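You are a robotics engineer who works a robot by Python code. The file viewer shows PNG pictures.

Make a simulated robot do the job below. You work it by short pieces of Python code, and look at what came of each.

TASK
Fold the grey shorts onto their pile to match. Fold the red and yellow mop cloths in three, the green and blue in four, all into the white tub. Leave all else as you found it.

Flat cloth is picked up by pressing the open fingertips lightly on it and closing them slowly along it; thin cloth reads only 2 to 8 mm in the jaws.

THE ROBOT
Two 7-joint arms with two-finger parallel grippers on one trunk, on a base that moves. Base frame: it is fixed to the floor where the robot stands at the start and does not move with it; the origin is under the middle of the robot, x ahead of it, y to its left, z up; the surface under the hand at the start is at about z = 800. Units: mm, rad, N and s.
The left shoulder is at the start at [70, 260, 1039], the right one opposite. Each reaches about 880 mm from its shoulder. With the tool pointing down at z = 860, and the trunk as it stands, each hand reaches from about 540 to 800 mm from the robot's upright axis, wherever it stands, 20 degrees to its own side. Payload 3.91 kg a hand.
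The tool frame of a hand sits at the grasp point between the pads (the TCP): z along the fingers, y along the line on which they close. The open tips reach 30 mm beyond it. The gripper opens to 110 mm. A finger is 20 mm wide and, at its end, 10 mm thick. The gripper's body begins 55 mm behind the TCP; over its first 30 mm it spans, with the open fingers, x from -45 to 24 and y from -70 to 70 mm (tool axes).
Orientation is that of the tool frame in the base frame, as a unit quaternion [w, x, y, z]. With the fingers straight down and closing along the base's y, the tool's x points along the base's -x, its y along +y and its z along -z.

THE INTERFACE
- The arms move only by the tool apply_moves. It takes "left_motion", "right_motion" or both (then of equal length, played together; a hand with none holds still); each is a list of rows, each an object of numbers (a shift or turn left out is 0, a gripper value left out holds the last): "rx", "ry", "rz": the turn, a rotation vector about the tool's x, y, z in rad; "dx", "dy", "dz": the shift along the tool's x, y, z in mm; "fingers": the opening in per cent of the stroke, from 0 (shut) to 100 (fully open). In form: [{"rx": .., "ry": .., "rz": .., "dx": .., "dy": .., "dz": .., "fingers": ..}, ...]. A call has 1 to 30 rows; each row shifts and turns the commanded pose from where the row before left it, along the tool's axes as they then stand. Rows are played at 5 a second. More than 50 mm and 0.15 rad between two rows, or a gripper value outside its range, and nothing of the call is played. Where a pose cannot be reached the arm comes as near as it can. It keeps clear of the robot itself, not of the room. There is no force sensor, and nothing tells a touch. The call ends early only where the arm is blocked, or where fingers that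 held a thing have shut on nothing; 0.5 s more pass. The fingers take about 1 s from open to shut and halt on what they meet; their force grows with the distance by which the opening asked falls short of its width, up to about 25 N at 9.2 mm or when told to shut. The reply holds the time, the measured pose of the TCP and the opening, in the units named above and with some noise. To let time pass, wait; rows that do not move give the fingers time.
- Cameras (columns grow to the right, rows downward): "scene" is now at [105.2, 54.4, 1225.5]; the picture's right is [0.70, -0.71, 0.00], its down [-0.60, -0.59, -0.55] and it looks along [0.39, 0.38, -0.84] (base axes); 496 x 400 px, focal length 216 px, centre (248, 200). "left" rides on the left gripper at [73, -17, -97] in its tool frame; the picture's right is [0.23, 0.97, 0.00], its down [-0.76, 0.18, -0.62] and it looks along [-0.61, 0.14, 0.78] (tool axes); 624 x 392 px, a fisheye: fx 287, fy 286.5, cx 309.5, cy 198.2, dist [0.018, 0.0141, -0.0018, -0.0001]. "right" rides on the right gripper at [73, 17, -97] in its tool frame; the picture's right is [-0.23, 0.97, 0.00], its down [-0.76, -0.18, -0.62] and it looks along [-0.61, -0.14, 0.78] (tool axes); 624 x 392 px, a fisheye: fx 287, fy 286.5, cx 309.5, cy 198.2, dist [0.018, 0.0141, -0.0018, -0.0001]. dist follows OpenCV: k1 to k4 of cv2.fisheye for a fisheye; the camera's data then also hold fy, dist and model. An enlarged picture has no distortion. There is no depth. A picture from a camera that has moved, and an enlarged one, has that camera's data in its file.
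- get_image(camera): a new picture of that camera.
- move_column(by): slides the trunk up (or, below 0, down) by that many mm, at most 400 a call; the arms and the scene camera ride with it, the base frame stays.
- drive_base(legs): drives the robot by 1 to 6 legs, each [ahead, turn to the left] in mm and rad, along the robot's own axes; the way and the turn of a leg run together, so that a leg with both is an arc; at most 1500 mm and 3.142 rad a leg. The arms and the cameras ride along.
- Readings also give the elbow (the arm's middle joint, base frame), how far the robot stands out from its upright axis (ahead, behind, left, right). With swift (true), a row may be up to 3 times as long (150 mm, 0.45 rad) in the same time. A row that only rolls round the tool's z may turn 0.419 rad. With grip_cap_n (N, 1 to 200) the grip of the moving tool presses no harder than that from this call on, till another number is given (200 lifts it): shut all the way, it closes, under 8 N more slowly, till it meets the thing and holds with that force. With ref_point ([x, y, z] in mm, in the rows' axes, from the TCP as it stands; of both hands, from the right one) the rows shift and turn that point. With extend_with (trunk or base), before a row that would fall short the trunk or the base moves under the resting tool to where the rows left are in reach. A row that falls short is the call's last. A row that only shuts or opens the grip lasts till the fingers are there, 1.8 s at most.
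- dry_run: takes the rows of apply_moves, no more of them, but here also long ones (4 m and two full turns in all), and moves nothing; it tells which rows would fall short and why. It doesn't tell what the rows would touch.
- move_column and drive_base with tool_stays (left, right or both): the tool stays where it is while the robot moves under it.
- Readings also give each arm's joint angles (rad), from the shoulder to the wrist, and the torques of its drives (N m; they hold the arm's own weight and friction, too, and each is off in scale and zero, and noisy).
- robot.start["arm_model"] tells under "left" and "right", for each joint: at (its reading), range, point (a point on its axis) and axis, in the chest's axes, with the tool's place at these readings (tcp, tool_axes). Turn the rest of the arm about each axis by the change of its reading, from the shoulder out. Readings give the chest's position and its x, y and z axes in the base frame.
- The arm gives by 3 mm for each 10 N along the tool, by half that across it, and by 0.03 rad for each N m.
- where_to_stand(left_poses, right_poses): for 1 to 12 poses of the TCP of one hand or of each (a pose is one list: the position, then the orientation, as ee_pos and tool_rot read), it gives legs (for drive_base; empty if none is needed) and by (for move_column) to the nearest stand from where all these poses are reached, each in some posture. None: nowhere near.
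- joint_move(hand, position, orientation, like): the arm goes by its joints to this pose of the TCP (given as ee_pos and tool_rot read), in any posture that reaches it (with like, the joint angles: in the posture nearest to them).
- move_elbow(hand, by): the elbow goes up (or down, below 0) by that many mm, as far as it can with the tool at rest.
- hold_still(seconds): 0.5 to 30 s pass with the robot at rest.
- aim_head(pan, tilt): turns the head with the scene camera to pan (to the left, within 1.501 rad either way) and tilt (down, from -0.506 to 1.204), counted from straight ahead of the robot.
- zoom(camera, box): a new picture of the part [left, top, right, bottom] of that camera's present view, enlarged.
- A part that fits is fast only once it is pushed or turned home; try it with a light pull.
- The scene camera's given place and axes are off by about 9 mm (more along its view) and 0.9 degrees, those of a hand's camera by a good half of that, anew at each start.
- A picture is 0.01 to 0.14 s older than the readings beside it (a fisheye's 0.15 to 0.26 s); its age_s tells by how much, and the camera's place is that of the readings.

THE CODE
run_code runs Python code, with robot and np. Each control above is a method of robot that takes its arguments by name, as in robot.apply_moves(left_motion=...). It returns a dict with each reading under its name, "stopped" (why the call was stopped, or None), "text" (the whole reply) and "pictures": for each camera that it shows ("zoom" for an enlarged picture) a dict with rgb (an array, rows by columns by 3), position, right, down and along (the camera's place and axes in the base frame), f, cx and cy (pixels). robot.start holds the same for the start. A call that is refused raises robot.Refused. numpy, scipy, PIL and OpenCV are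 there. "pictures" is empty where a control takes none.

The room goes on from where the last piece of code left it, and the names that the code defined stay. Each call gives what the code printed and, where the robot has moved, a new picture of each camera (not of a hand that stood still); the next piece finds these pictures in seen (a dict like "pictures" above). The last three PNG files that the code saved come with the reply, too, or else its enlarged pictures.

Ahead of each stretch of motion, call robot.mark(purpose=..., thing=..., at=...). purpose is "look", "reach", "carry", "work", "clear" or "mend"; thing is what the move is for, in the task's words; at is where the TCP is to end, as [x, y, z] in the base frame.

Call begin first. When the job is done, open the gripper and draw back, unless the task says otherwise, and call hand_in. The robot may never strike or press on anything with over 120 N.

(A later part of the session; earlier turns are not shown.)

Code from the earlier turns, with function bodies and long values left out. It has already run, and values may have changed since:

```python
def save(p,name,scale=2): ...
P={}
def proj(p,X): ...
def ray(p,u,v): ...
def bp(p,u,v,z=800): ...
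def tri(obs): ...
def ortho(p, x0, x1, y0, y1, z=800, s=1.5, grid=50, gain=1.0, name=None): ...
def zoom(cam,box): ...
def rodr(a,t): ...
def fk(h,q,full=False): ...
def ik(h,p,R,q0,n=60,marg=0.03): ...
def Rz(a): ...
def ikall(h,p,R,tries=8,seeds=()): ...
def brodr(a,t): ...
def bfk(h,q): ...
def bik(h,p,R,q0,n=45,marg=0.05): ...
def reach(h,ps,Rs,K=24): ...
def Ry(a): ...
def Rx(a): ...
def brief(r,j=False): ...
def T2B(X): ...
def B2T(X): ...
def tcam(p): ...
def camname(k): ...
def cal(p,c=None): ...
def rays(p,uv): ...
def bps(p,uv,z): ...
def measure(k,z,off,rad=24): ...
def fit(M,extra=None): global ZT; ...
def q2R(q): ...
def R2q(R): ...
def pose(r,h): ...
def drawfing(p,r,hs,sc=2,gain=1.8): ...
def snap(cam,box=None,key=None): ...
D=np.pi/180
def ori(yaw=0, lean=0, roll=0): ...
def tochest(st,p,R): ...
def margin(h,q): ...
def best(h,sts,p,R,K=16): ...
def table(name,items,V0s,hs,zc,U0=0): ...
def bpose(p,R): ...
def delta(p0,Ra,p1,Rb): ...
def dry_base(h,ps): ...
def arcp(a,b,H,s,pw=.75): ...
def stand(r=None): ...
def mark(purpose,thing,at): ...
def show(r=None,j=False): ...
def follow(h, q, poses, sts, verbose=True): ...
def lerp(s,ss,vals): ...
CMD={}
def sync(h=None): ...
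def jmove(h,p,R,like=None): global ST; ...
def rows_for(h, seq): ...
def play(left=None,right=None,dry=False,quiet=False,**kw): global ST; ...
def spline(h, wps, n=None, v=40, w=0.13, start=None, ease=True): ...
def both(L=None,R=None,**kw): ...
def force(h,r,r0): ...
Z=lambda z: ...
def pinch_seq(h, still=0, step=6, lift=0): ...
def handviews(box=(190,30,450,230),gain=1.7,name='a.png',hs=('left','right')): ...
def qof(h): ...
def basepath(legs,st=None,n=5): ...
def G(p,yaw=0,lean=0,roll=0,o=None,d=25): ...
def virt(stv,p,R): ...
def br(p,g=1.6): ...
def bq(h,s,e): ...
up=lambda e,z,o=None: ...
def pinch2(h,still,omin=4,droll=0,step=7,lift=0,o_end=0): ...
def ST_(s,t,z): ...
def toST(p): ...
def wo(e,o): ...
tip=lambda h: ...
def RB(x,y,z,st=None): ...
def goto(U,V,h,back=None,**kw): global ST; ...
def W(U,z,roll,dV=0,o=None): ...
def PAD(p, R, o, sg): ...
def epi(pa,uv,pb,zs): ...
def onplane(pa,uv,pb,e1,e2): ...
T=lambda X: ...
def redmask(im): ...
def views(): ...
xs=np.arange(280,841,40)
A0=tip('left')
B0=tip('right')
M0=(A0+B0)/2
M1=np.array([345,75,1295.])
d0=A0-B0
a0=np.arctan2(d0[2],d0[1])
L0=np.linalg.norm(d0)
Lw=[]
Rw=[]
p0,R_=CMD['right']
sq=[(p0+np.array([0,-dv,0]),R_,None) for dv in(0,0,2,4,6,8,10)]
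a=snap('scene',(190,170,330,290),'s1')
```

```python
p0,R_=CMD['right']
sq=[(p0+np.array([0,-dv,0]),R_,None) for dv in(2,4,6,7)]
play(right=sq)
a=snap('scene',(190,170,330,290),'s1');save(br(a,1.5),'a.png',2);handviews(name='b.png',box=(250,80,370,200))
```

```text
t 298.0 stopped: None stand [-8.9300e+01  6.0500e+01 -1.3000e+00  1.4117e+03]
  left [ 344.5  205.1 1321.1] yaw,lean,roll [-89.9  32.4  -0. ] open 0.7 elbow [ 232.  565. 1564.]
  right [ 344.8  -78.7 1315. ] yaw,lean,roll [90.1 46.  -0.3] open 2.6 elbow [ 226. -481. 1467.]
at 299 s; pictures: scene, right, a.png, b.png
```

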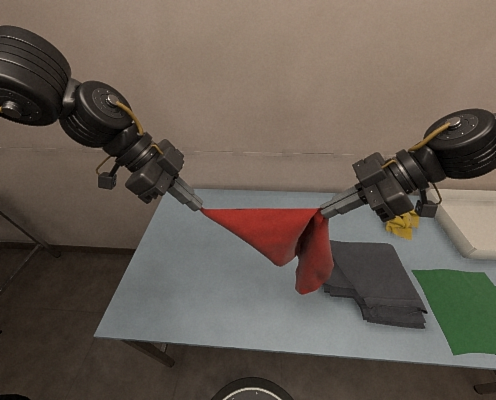

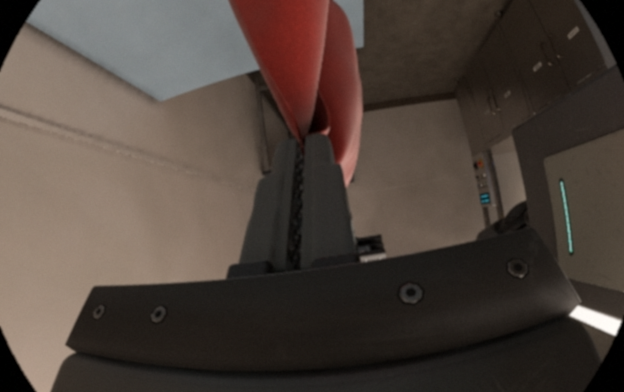

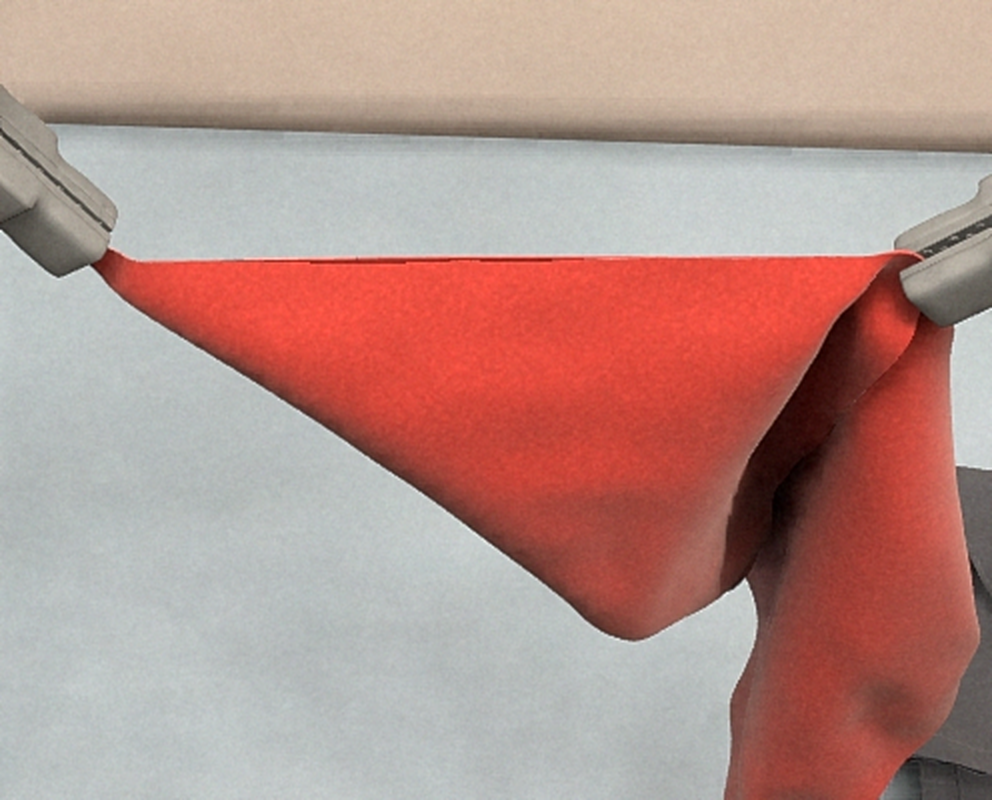

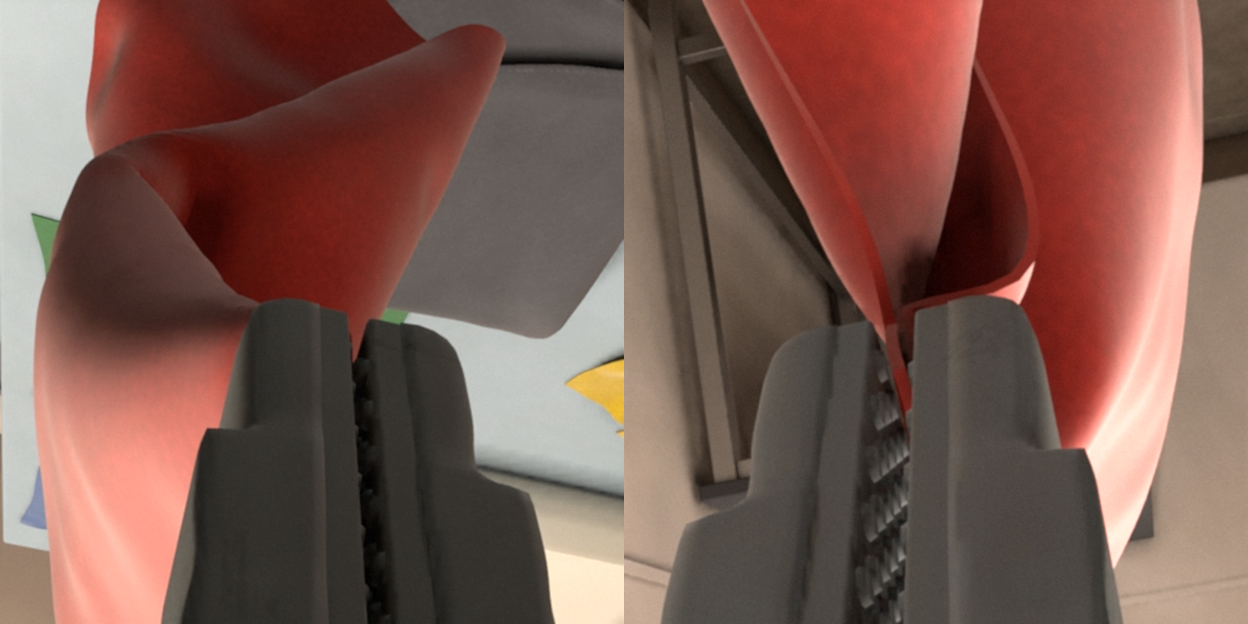

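```python
p0,R_=CMD['right']
Lw=[G((365,270,1350),-100,22,0,d=30),G((390,335,1325),-115,12,0,d=30)]
Rw=[G((355,70,1250),90,55,0,d=30),G((370,60,1190),90,60,0,o=40,d=30)]
# first ease the tension and lower the corner, then open
s1_=both([G((365,262,1345),-100,22,0,d=30)],[G((355,75,1235),90,58,0,d=30)],v=28)
for e in [G((390,125,1160),-120,10,0,d=30),G((390,290,1215),-120,10,0,d=30)]:print(bq('left',stand(),e))
for ln in(45,60,70):print(bq('right',stand(),G((390,115,900),90,ln,0,d=30)))
if play(**s1_,dry=True):
    mark('mend','red mop cloth',Lw[-1][0])
    play(right=[(p0+[0,4,0],R_,None)],grip_cap_n=200,quiet=True)
    s1_=both([G((365,262,1345),-100,22,0,d=30)],[G((355,75,1235),90,58,0,d=30)],v=28);play(**s1_,quiet=True)
    pr,Rr=CMD['right']
    s2=both([Lw[-1]],[(pr+[0,-10,-5],Rr,30),G((380,-40,1090),90,62,0,o=40,d=30)],v=25);play(**s2)
    ST=robot.hold_still(seconds=2)
```

```text
(0.32, [1.85, 0.3, -1.86, 1.84, -1.14, 0.29, 1.07])
(0.23, [2.04, 0.69, -1.95, 1.97, -1.23, 0.43, 0.79])
(0.48, [0.95, 0.28, -1.59, 1.34, -0.6, -0.01, 0.78])
(0.52, [0.88, 0.32, -1.63, 1.26, -0.36, 0.28, 0.7])
(0.51, [0.78, 0.31, -1.54, 1.13, -0.33, 0.49, 0.59])
dry: every row is in reach
t 305.4 stopped: None stand [-8.9300e+01  6.0600e+01 -1.3000e+00  1.4106e+03]
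  left [ 392.8  340.1 1354.8] yaw,lean,roll [-115.    11.9    0.3] open 0.7 elbow [ 209.  538. 1627.]
  right [ 379.5  -67.3 1103.7] yaw,lean,roll [90.3 61.8  0.1] open 39.1 elbow [ 225. -469. 1315.]
at 308 s; pictures: scene, right, left
```

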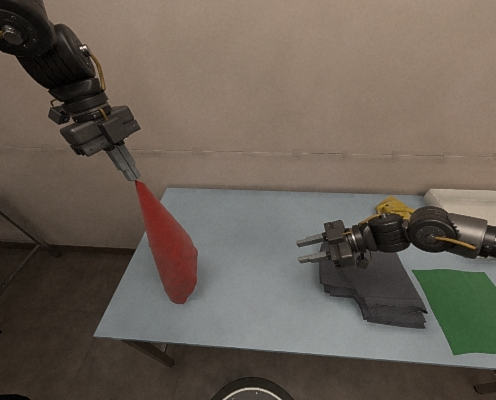

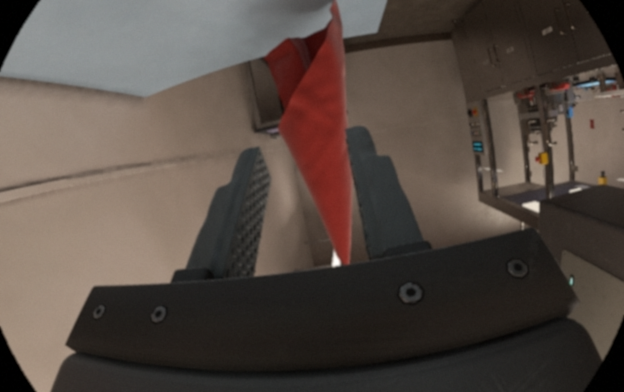

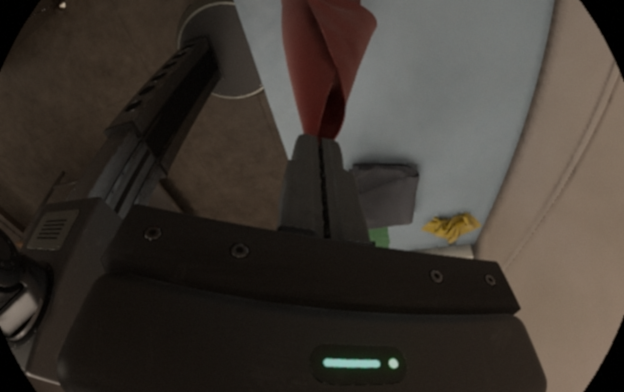

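```python
a=snap('scene',(110,170,250,315),'s1');b=snap('right',(220,0,420,270),'r1');c=snap('left',(250,0,420,150),'l1')
save(br(a,1.6),'a.png',2);save(br(b,1.6),'b.png',1.3);save(br(c,2),'c.png',1.3)
```

```text
at 314 s; pictures: a.png, b.png, c.png
```

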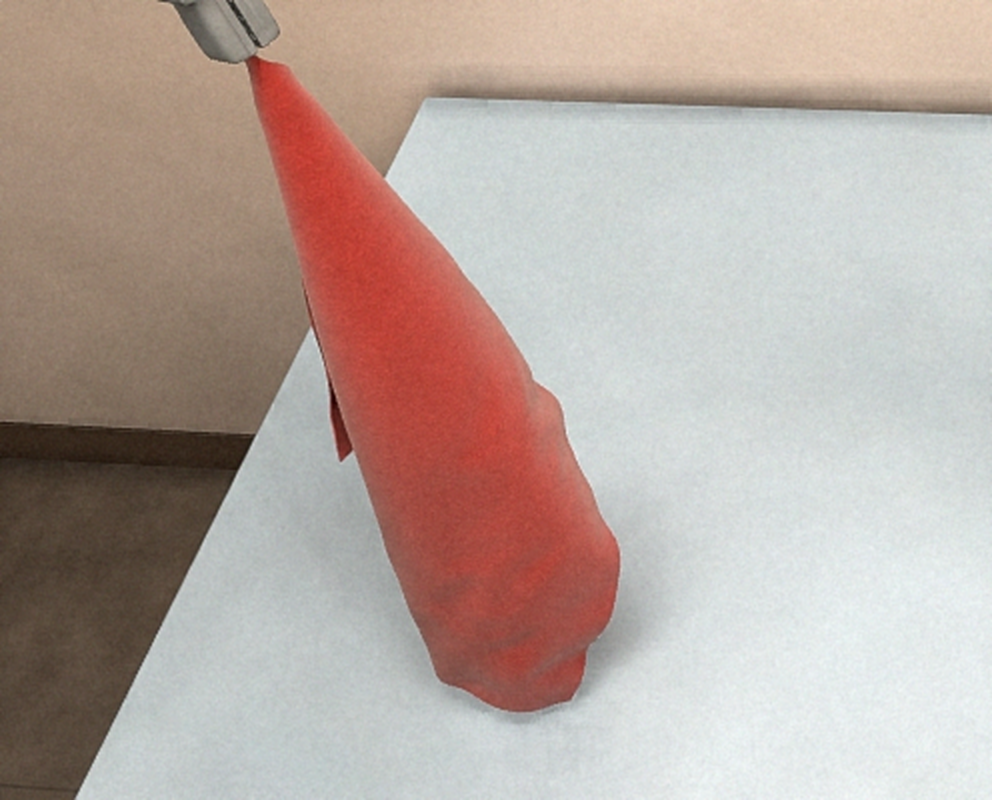

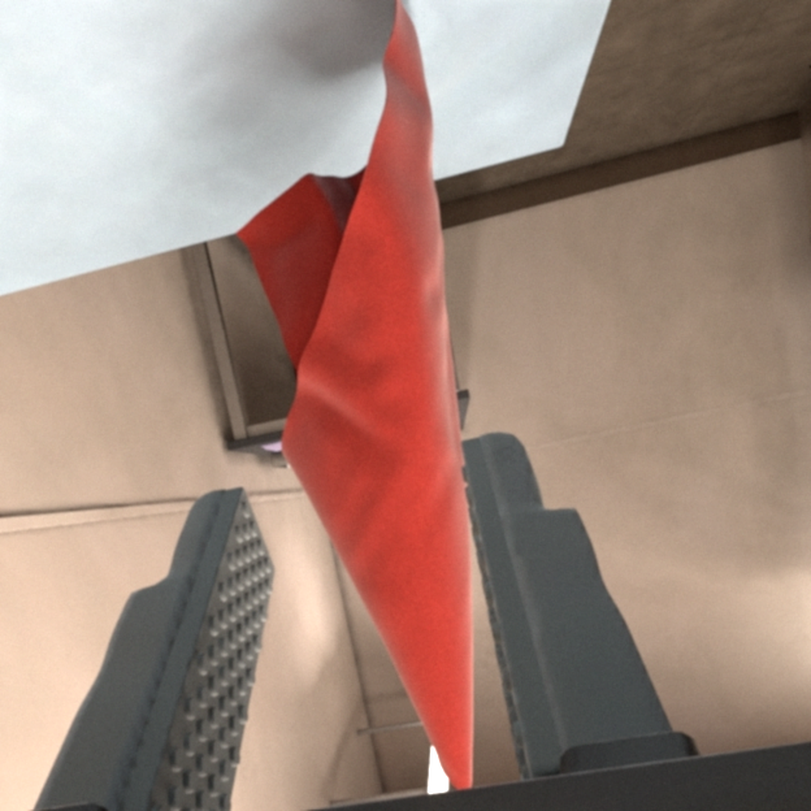

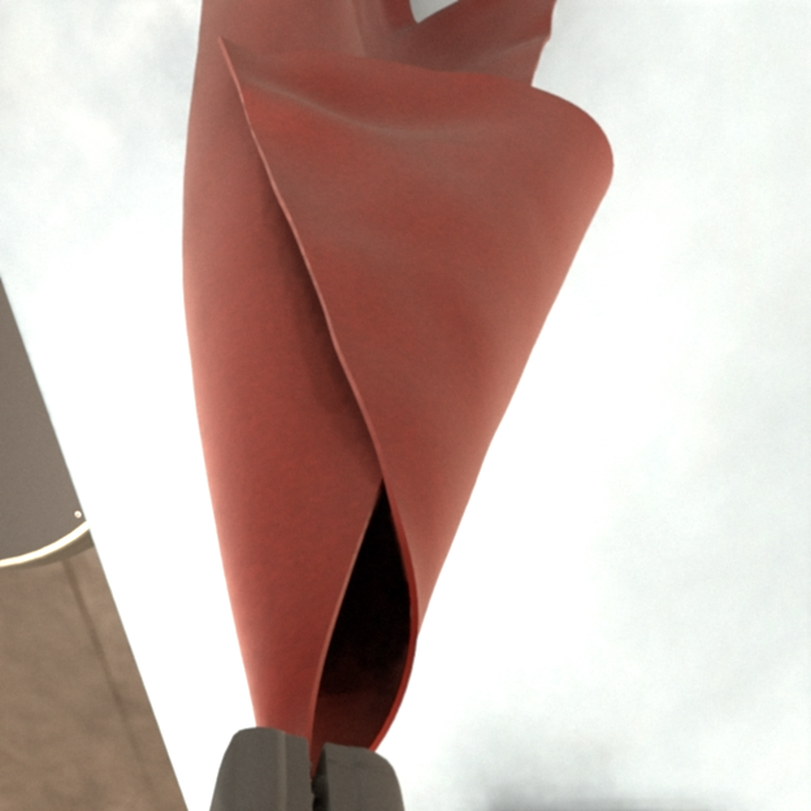

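```python
Lw=[G((385,335,1335),-190,0,0,d=30),G((365,330,1325),-278,-10,0,d=30)]
s1_=spline('left',Lw,w=.125)
L2=[G((370,300,1230),-278,-10,0,d=30),G((385,215,1180),-275,-12,0,d=30),G((400,130,1160),-272,-14,0,d=30)]
s2=spline('left',L2,v=22,start=s1_[-1][:2])
print(len(s1_),len(s2))
ok=play(left=s1_,dry=True);ok2=play(left=(s1_+s2)[1::2]+[s2[-1]],dry=True)
if ok and ok2:
    mark('work','red mop cloth',L2[-1][0])
    play(left=s1_+[s1_[-1]]*5)
```

```text
27 16
dry: every row is in reach
dry: every row is in reach
t 323.8 stopped: None stand [-8.9300e+01  6.0400e+01 -1.3000e+00  1.4106e+03]
  left [ 366.1  334.1 1354.6] yaw,lean,roll [82.2 -9.8  0. ] open 0.7 elbow [ 189.  552. 1631.]
  right [ 379.6  -67.4 1103.9] yaw,lean,roll [90.3 61.8  0.2] open 39.1 elbow [ 225. -469. 1315.]
at 324 s; pictures: scene, left
```

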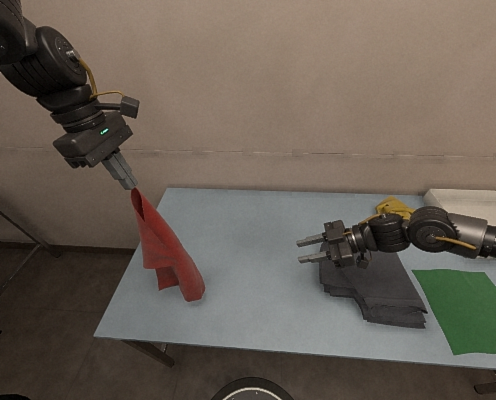

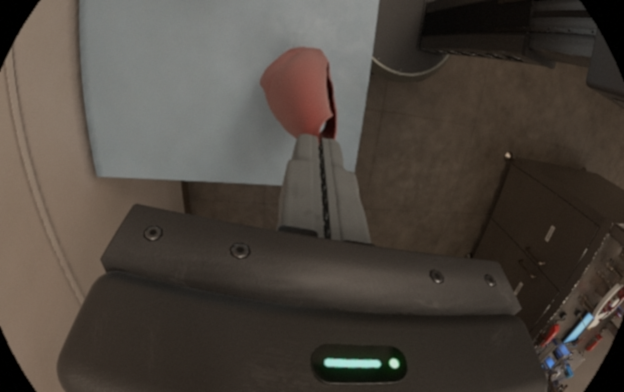

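```python
def views2(sb,lb=(230,10,400,160),rb=(220,0,420,270)):
    a=snap('scene',sb,'s1');b=snap('right',rb,'r1');c=snap('left',lb,'l1')
    save(br(a,1.5),'a.png',2);save(br(b,1.6),'b.png',1.3);save(br(c,1.6),'c.png',1.3)
views2((105,180,245,315))
```

```text
at 330 s; pictures: a.png, b.png, c.png
```

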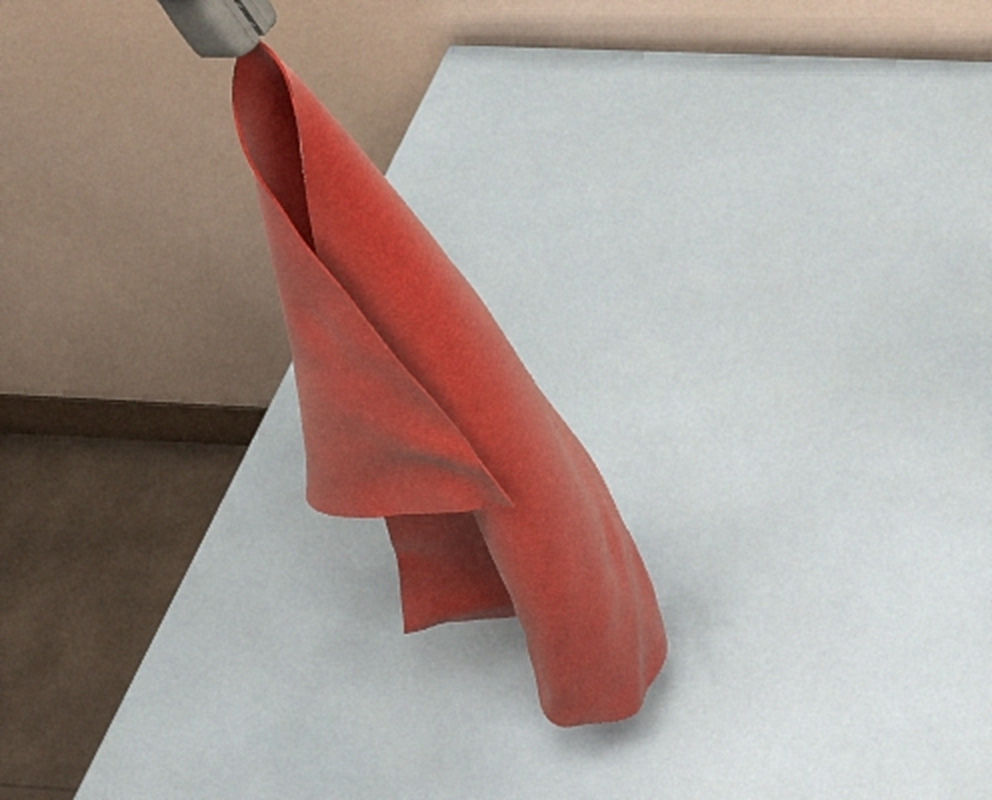

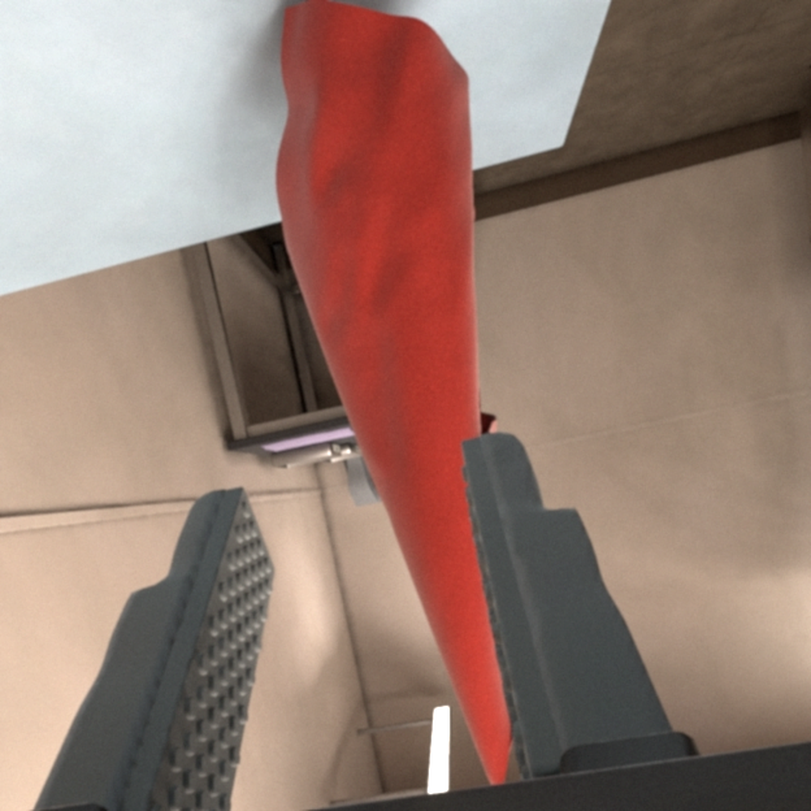

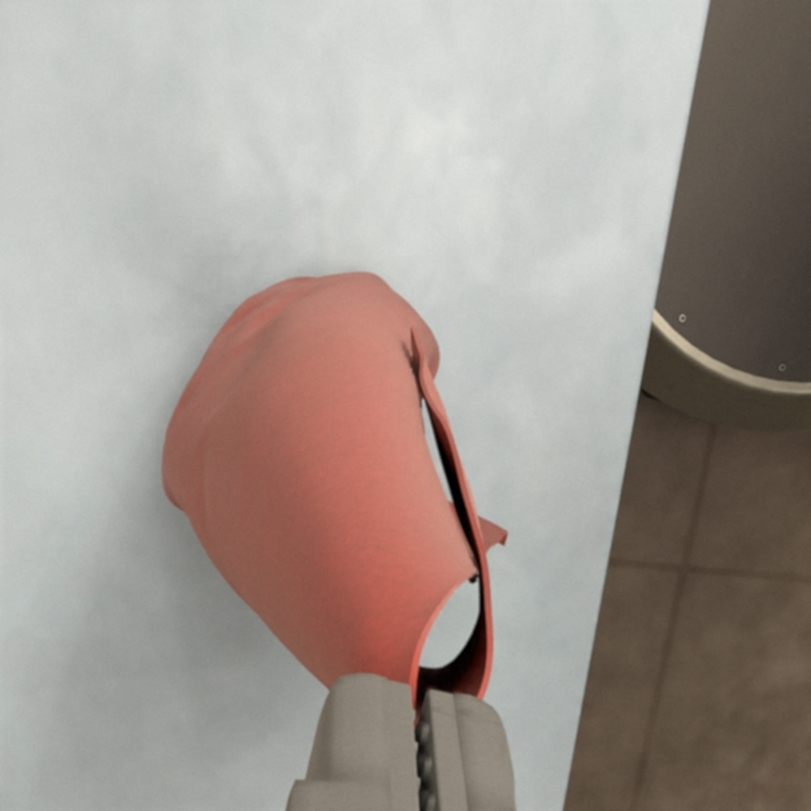

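```python
L2=[G((372,310,1235),-278,-10,0,d=30),G((362,225,1185),-272,-12,0,d=30),G((345,135,1165),-265,-14,0,d=30)]
R2=[G((350,10,940),90,60,0,o=40,d=30)]
sq=both(L2,R2,v=20)
if play(**sq,dry=True):
    mark('work','red mop cloth',L2[-1][0]);play(**sq);ST=robot.hold_still(seconds=1.5)
    views2((165,215,305,335),lb=(200,20,440,220))
```

```text
dry: every row is in reach
t 335.2 stopped: None stand [-8.9300e+01  6.0700e+01 -1.3000e+00  1.4111e+03]
  left [ 344.1  141.  1194.3] yaw,lean,roll [ 95.1 -14.3   0.1] open 0.7 elbow [ 326.  424. 1542.]
  right [350.  -17.3 954.4] yaw,lean,roll [90.  59.9  0.1] open 39.1 elbow [ 233. -408. 1225.]
at 337 s; pictures: scene, right, left, a.png, b.png, c.png
```

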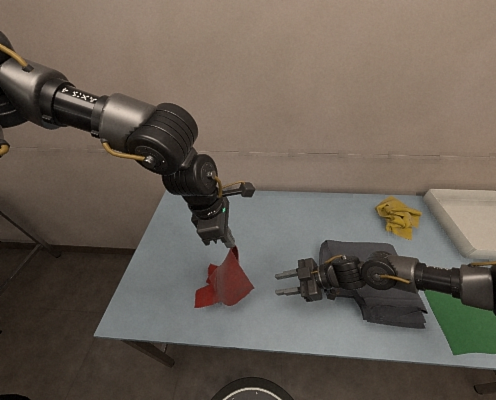

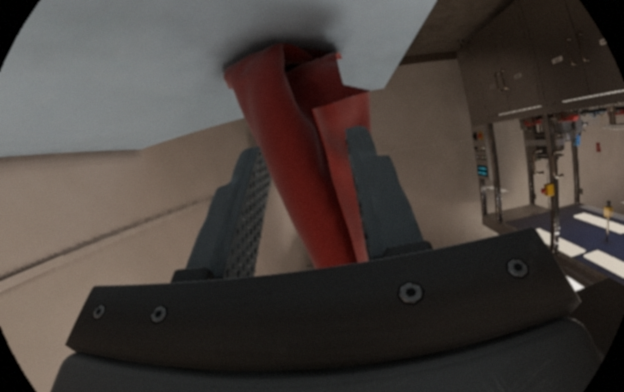

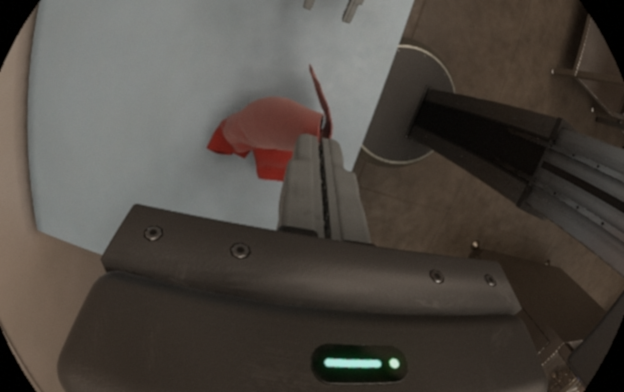

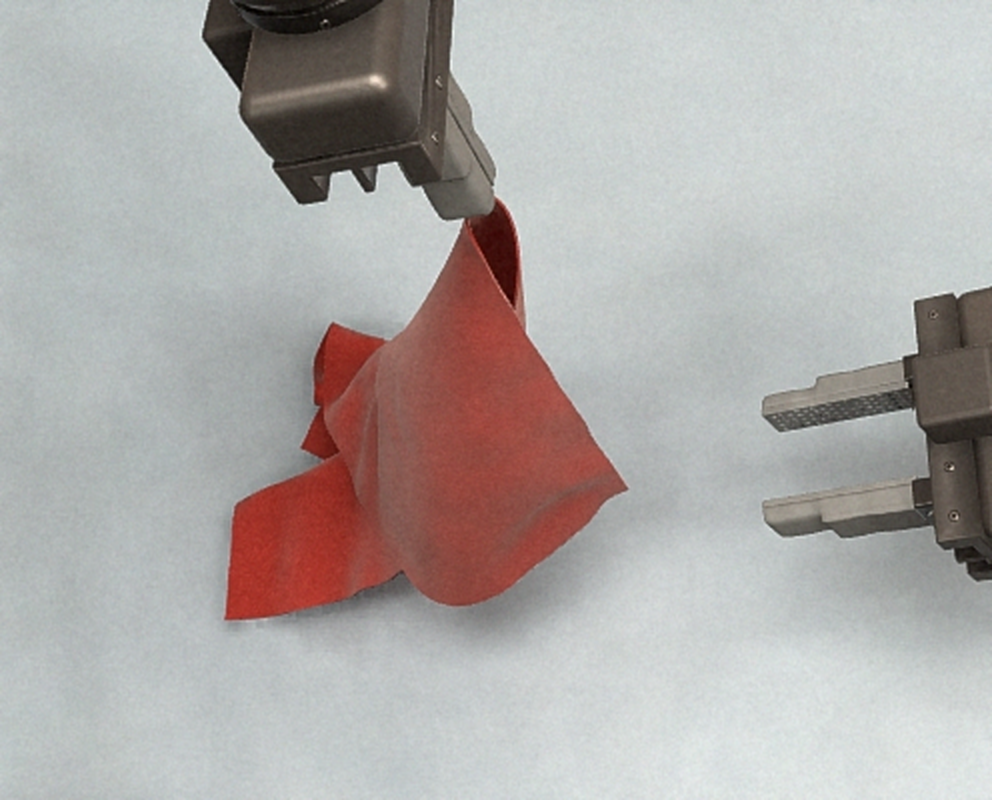

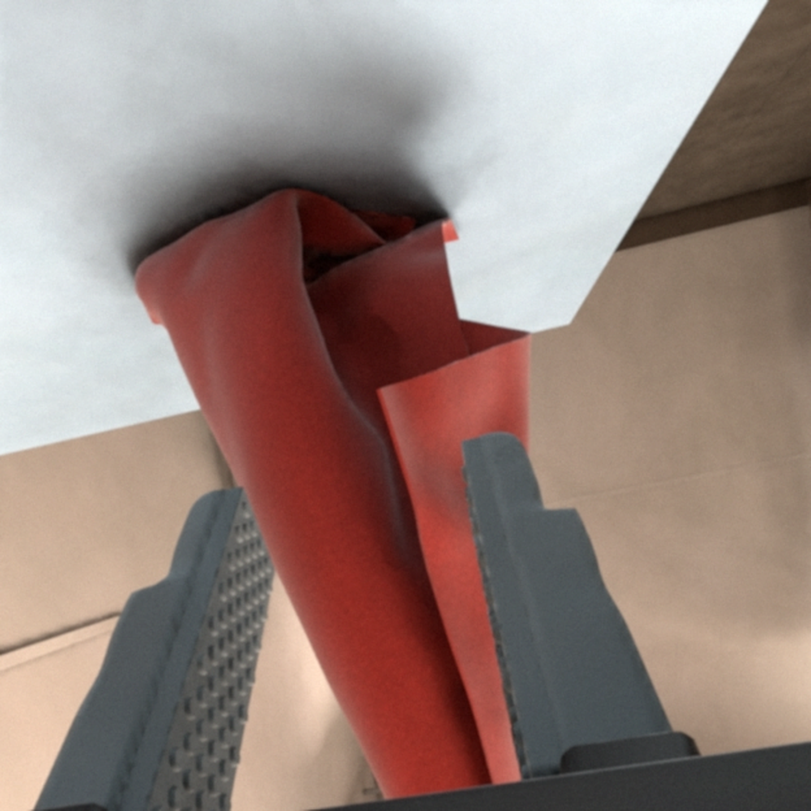

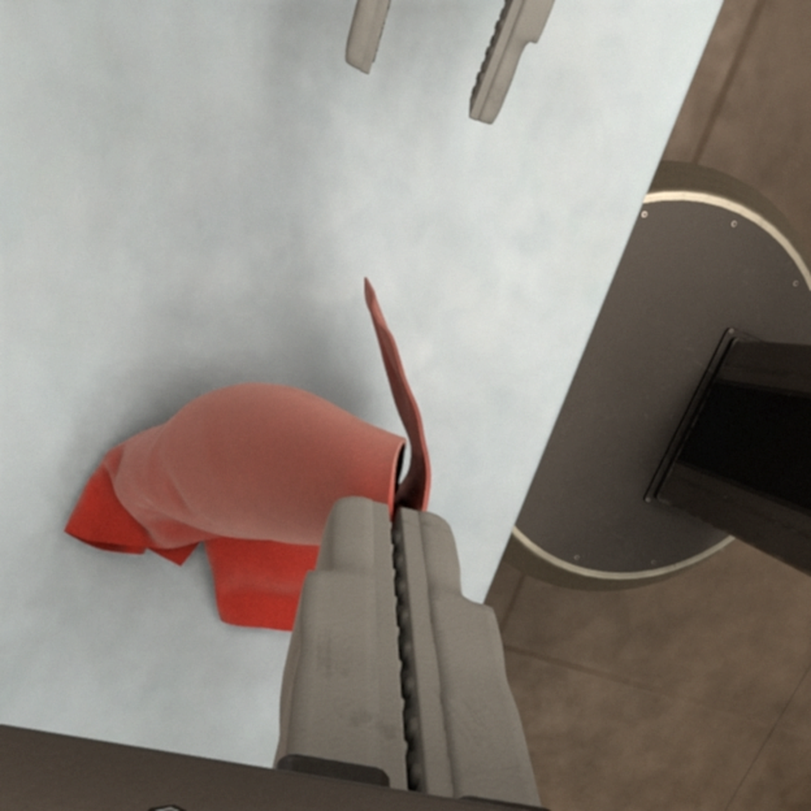

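```python
s1=cal(P['s1']);r1=cal(P['r1']);l1=cal(P['l1'])
p,R=pose(ST,'right')
B,res=tri([(s1,627/2,489/2),(r1,379/1.3,389/1.3),(l1,366/1.3,278/1.3)]);print('B',B,T(B),res,np.linalg.norm(B-tip('left')))
for uv in[(420,376),(470,356),(525,335)]:
    print('BC',onplane(r1,np.array(uv)/1.3,s1,(627/2,489/2),(520/2,582/2))-B)
for uv in[(398,450),(415,520),(435,610)]:
    print('AB',onplane(r1,np.array(uv)/1.3,s1,(627/2,489/2),(530/2,340/2))-B)
```

```text
B [348.90115075  73.01944855 907.08692391] [ -4.3   1.3 102.2] [array([ 1. , -1.9]), array([-2.3, -1.7]), array([3.1, 3.3])] 265.2846820971466
BC [-11.78844479  11.89330393  -2.36131843]
BC [-27.25198781  30.00784264  -8.0982335 ]
BC [-47.03057994  53.03309906 -15.10917771]
AB [-2.39908338  5.35256183 16.94513908]
AB [-3.27367117 10.34874278 36.83574465]
AB [-3.92501664 17.75992878 64.65690052]
at 337 s; pictures: none, as the robot has not moved
```

```python
Rg=ori(122,72,0)
pg=B-Rg@np.array([7.5,-3,30-16])
wp=[(pg-32*Rg[:,2],Rg,36),(pg,Rg,32)]
sq=spline('right',wp,v=16,w=.11);sq+=[(pg,Rg,o) for o in(32,22,12,0,0,0)]
if play(right=sq,dry=True):
    mark('reach','red mop cloth',pg);play(right=sq)
    views2((195,235,305,325),lb=(240,20,400,160),rb=(230,50,430,250))
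```

```text
dry: every row is in reach
t 340.9 stopped: None stand [-8.9300e+01  6.0500e+01 -1.3000e+00  1.4111e+03]
  left [ 344.3  141.1 1194.4] yaw,lean,roll [ 94.9 -14.3   0.1] open 0.7 elbow [ 326.  424. 1542.]
  right [352.2  61.  918.2] yaw,lean,roll [122.1  72.    0.2] open 1.9 elbow [ 291. -228. 1203.]
at 341 s; pictures: scene, right, a.png, b.png, c.png
```

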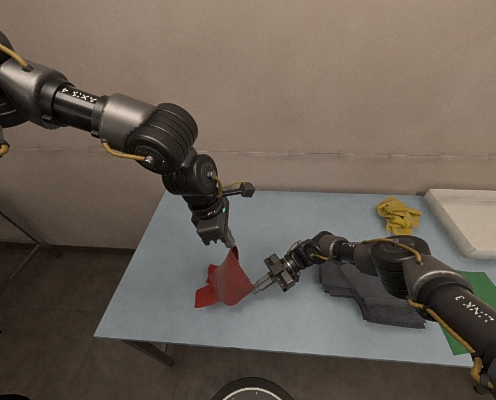

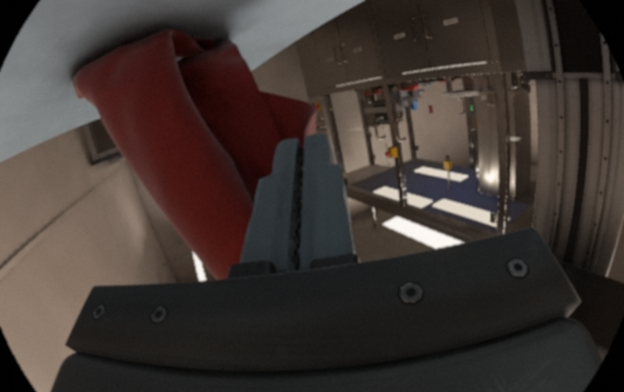

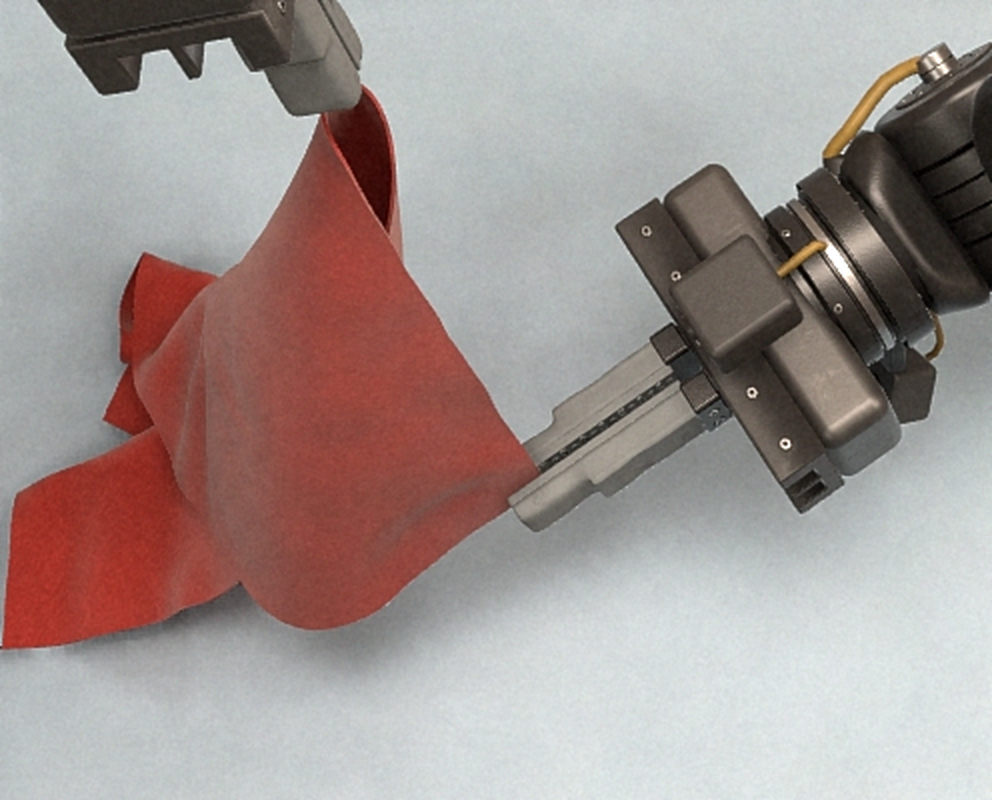

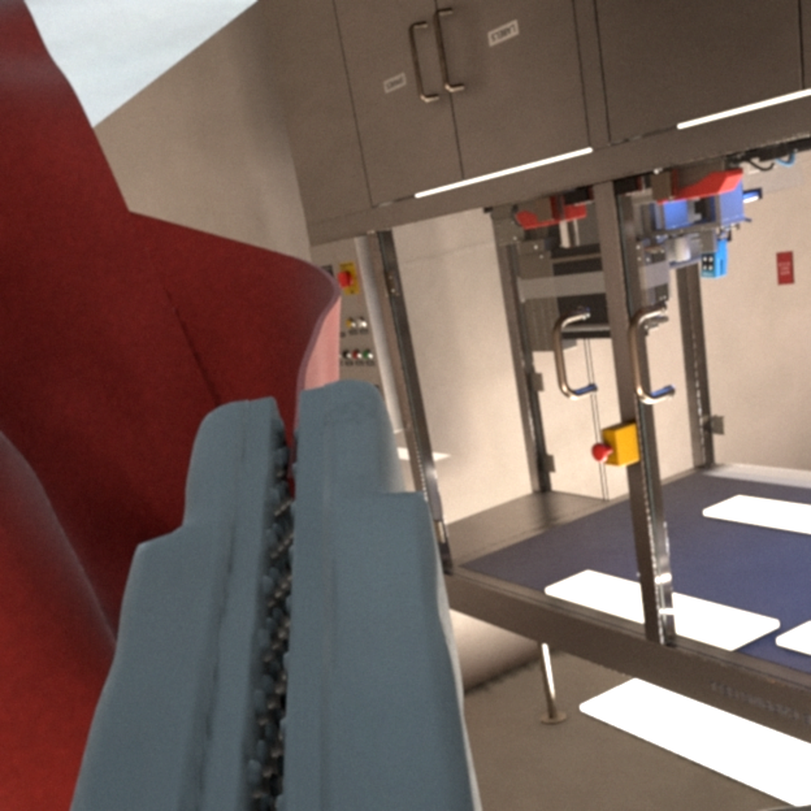

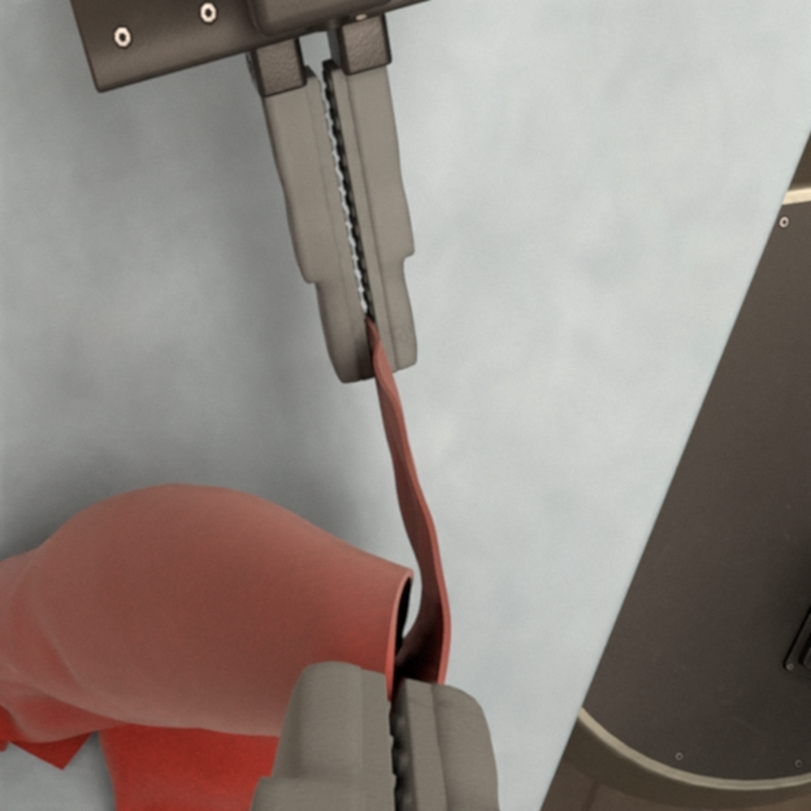

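```python
A0=tip('left');B0=tip('right');M0=(A0+B0)/2;M1=np.array([500,70,1290.]);d0=A0-B0;a0=np.arctan2(d0[2],d0[1]);L0=np.linalg.norm(d0);print(L0,a0/D)
Lw=[];Rw=[]
for f_ in(.2,.4,.6,.8,1):
    a_=a0*(1-f_);L_=L0+(249-L0)*min(1,f_*2);M=M0+(M1-M0)*np.array([f_**1.5,f_,f_]);dv=np.array([d0[0]*(1-f_),L_*np.cos(a_),L_*np.sin(a_)])/2
    Lw.append(G(M+dv,-265+175*f_,-14+49*f_,15*f_**2,d=30));Rw.append(G(M-dv,122-32*f_,72-50*f_,-15*f_**2,d=30))
sq=both(Lw,Rw,v=25,w=.135);print(len(sq['left']))
if play(**sq,dry=True):
    mark('work','red mop cloth',Rw[-1][0]);play(**sq);show(j=True)
    a=snap('scene',(160,130,340,300),'s1');save(br(a,1.5),'a.png',2);handviews(name='b.png',box=(180,0,440,260))
```

```text
260.44126254750796 79.21769799195182
27
dry: every row is in reach
t 346.7 stopped: None stand [-8.9200e+01  6.0800e+01 -1.3000e+00  1.4111e+03]
  left [ 493.3  210.8 1314.2] yaw,lean,roll [-90.   35.   14.9] open 0.7 elbow [ 280.  543. 1497.]
  right [ 492.9  -65.1 1316.3] yaw,lean,roll [ 90.   21.6 -15. ] open 1.9 elbow [ 289. -359. 1554.]
t 346.7 stopped: None stand [-8.9200e+01  6.0800e+01 -1.3000e+00  1.4111e+03]
  left [ 493.3  210.8 1314.2] yaw,lean,roll [-90.   35.   14.9] open 0.7 elbow [ 280.  543. 1497.]
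     q [1.868, 0.737, -1.639, 1.785, -0.974, 0.291, 1.159] tau [21.44, -2.88, 9.87, -1.9, 1.36, 0.05, -0.03]
  right [ 492.9  -65.1 1316.3] yaw,lean,roll [ 90.   21.6 -15. ] open 1.9 elbow [ 289. -359. 1554.]
     q [2.011, 0.487, -1.791, 1.717, -1.042, 0.262, 1.278] tau [22.43, -1.37, 7.42, -2.09, 0.88, -0.3, -0.06]
at 348 s; pictures: scene, right, left, a.png, b.png
```

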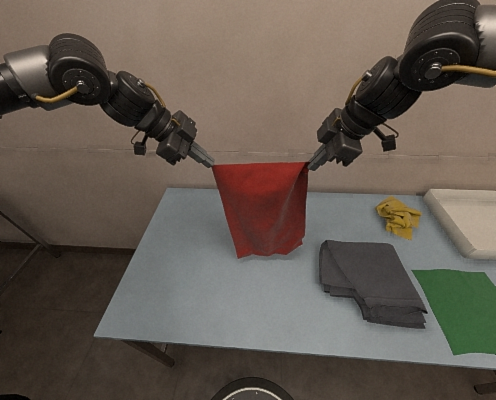

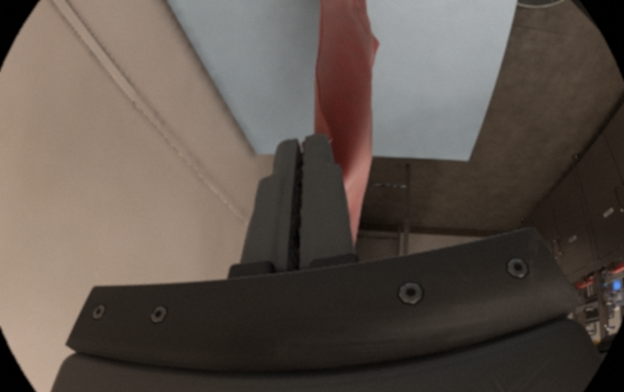

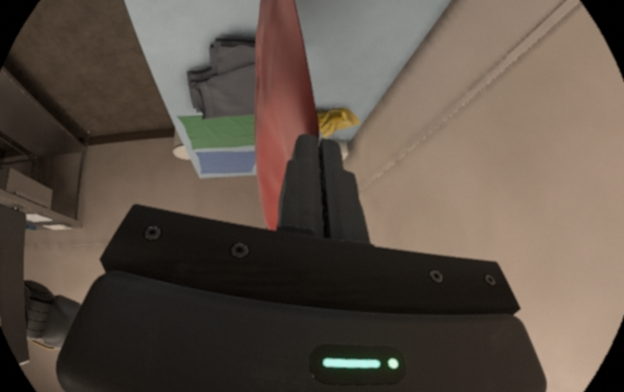

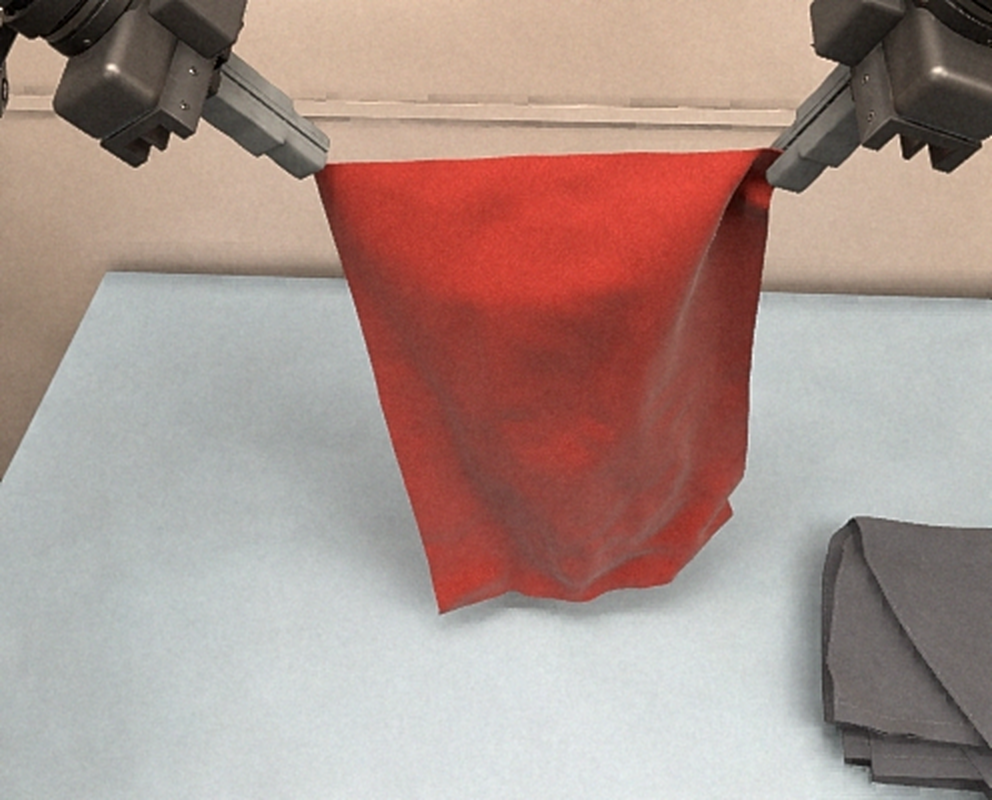

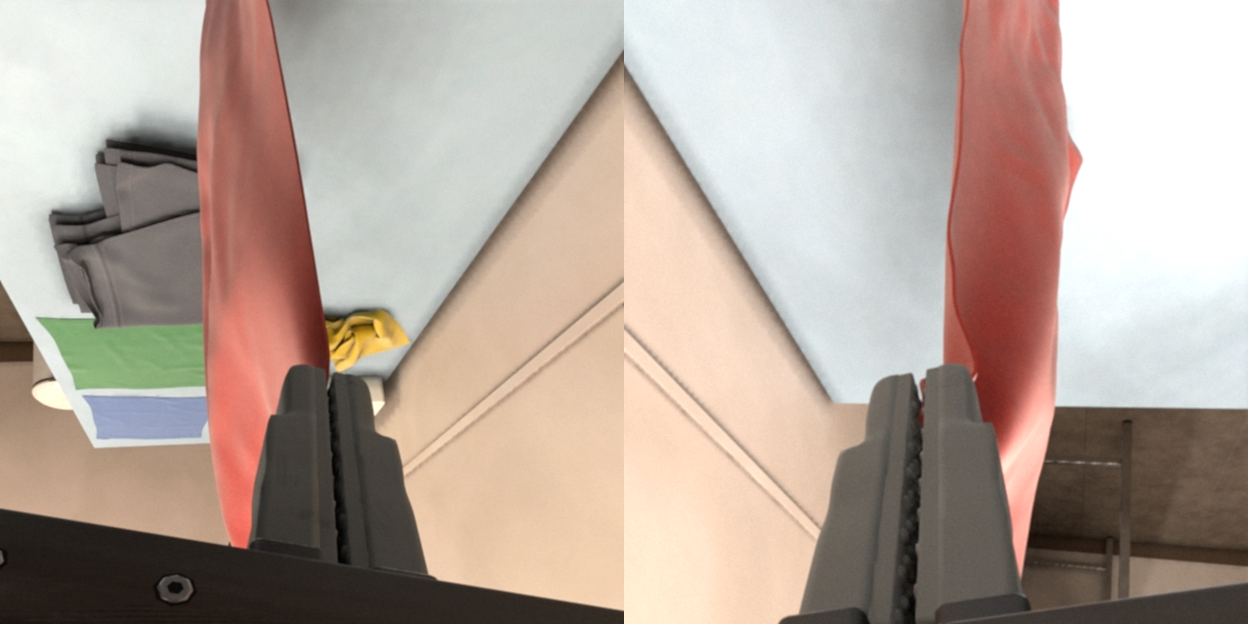

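```python
VL,VR=194.5,-56
def LR(U,z,roll=0,ll=35,lr=8,du=0,dz=11,vl=None,vr=None,oL=None,oR=None):
    return G((U,VL if vl is None else vl,z),-90,ll,roll,o=oL,d=30),G((U+du,VR if vr is None else vr,z-dz),90,lr,-roll,o=oR,d=30)
wp=[LR(560,1268,22,lr=16),LR(562,1232,24,lr=14),LR(500,1200,22,lr=10),LR(400,1110,18),LR(300,1012,12),LR(240,948,6)]
sq=both([w[0] for w in wp],[w[1] for w in wp],v=24);print(len(sq['left']))
if play(**sq,dry=True):
    mark('work','red mop cloth',wp[-1][0][0]);play(**sq)
    a=snap('scene',(165,215,335,350),'s1');save(br(a,1.3),'a.png',2)
    ortho(cal(a),200,620,-150,300,z=802,s=2,gain=1.3,name='b.png')
```

```text
26
dry: every row is in reach
t 354.1 stopped: None stand [-8.9300e+01  6.0600e+01 -1.3000e+00  1.4101e+03]
  left [237.2 210.8 972.6] yaw,lean,roll [-90.1  35.    5.9] open 0.7 elbow [ 212.  590. 1271.]
  right [236.8 -60.9 965.9] yaw,lean,roll [90.2  7.8 -6. ] open 1.9 elbow [ 334. -281. 1322.]
at 355 s; pictures: scene, right, left, a.png, b.png
```

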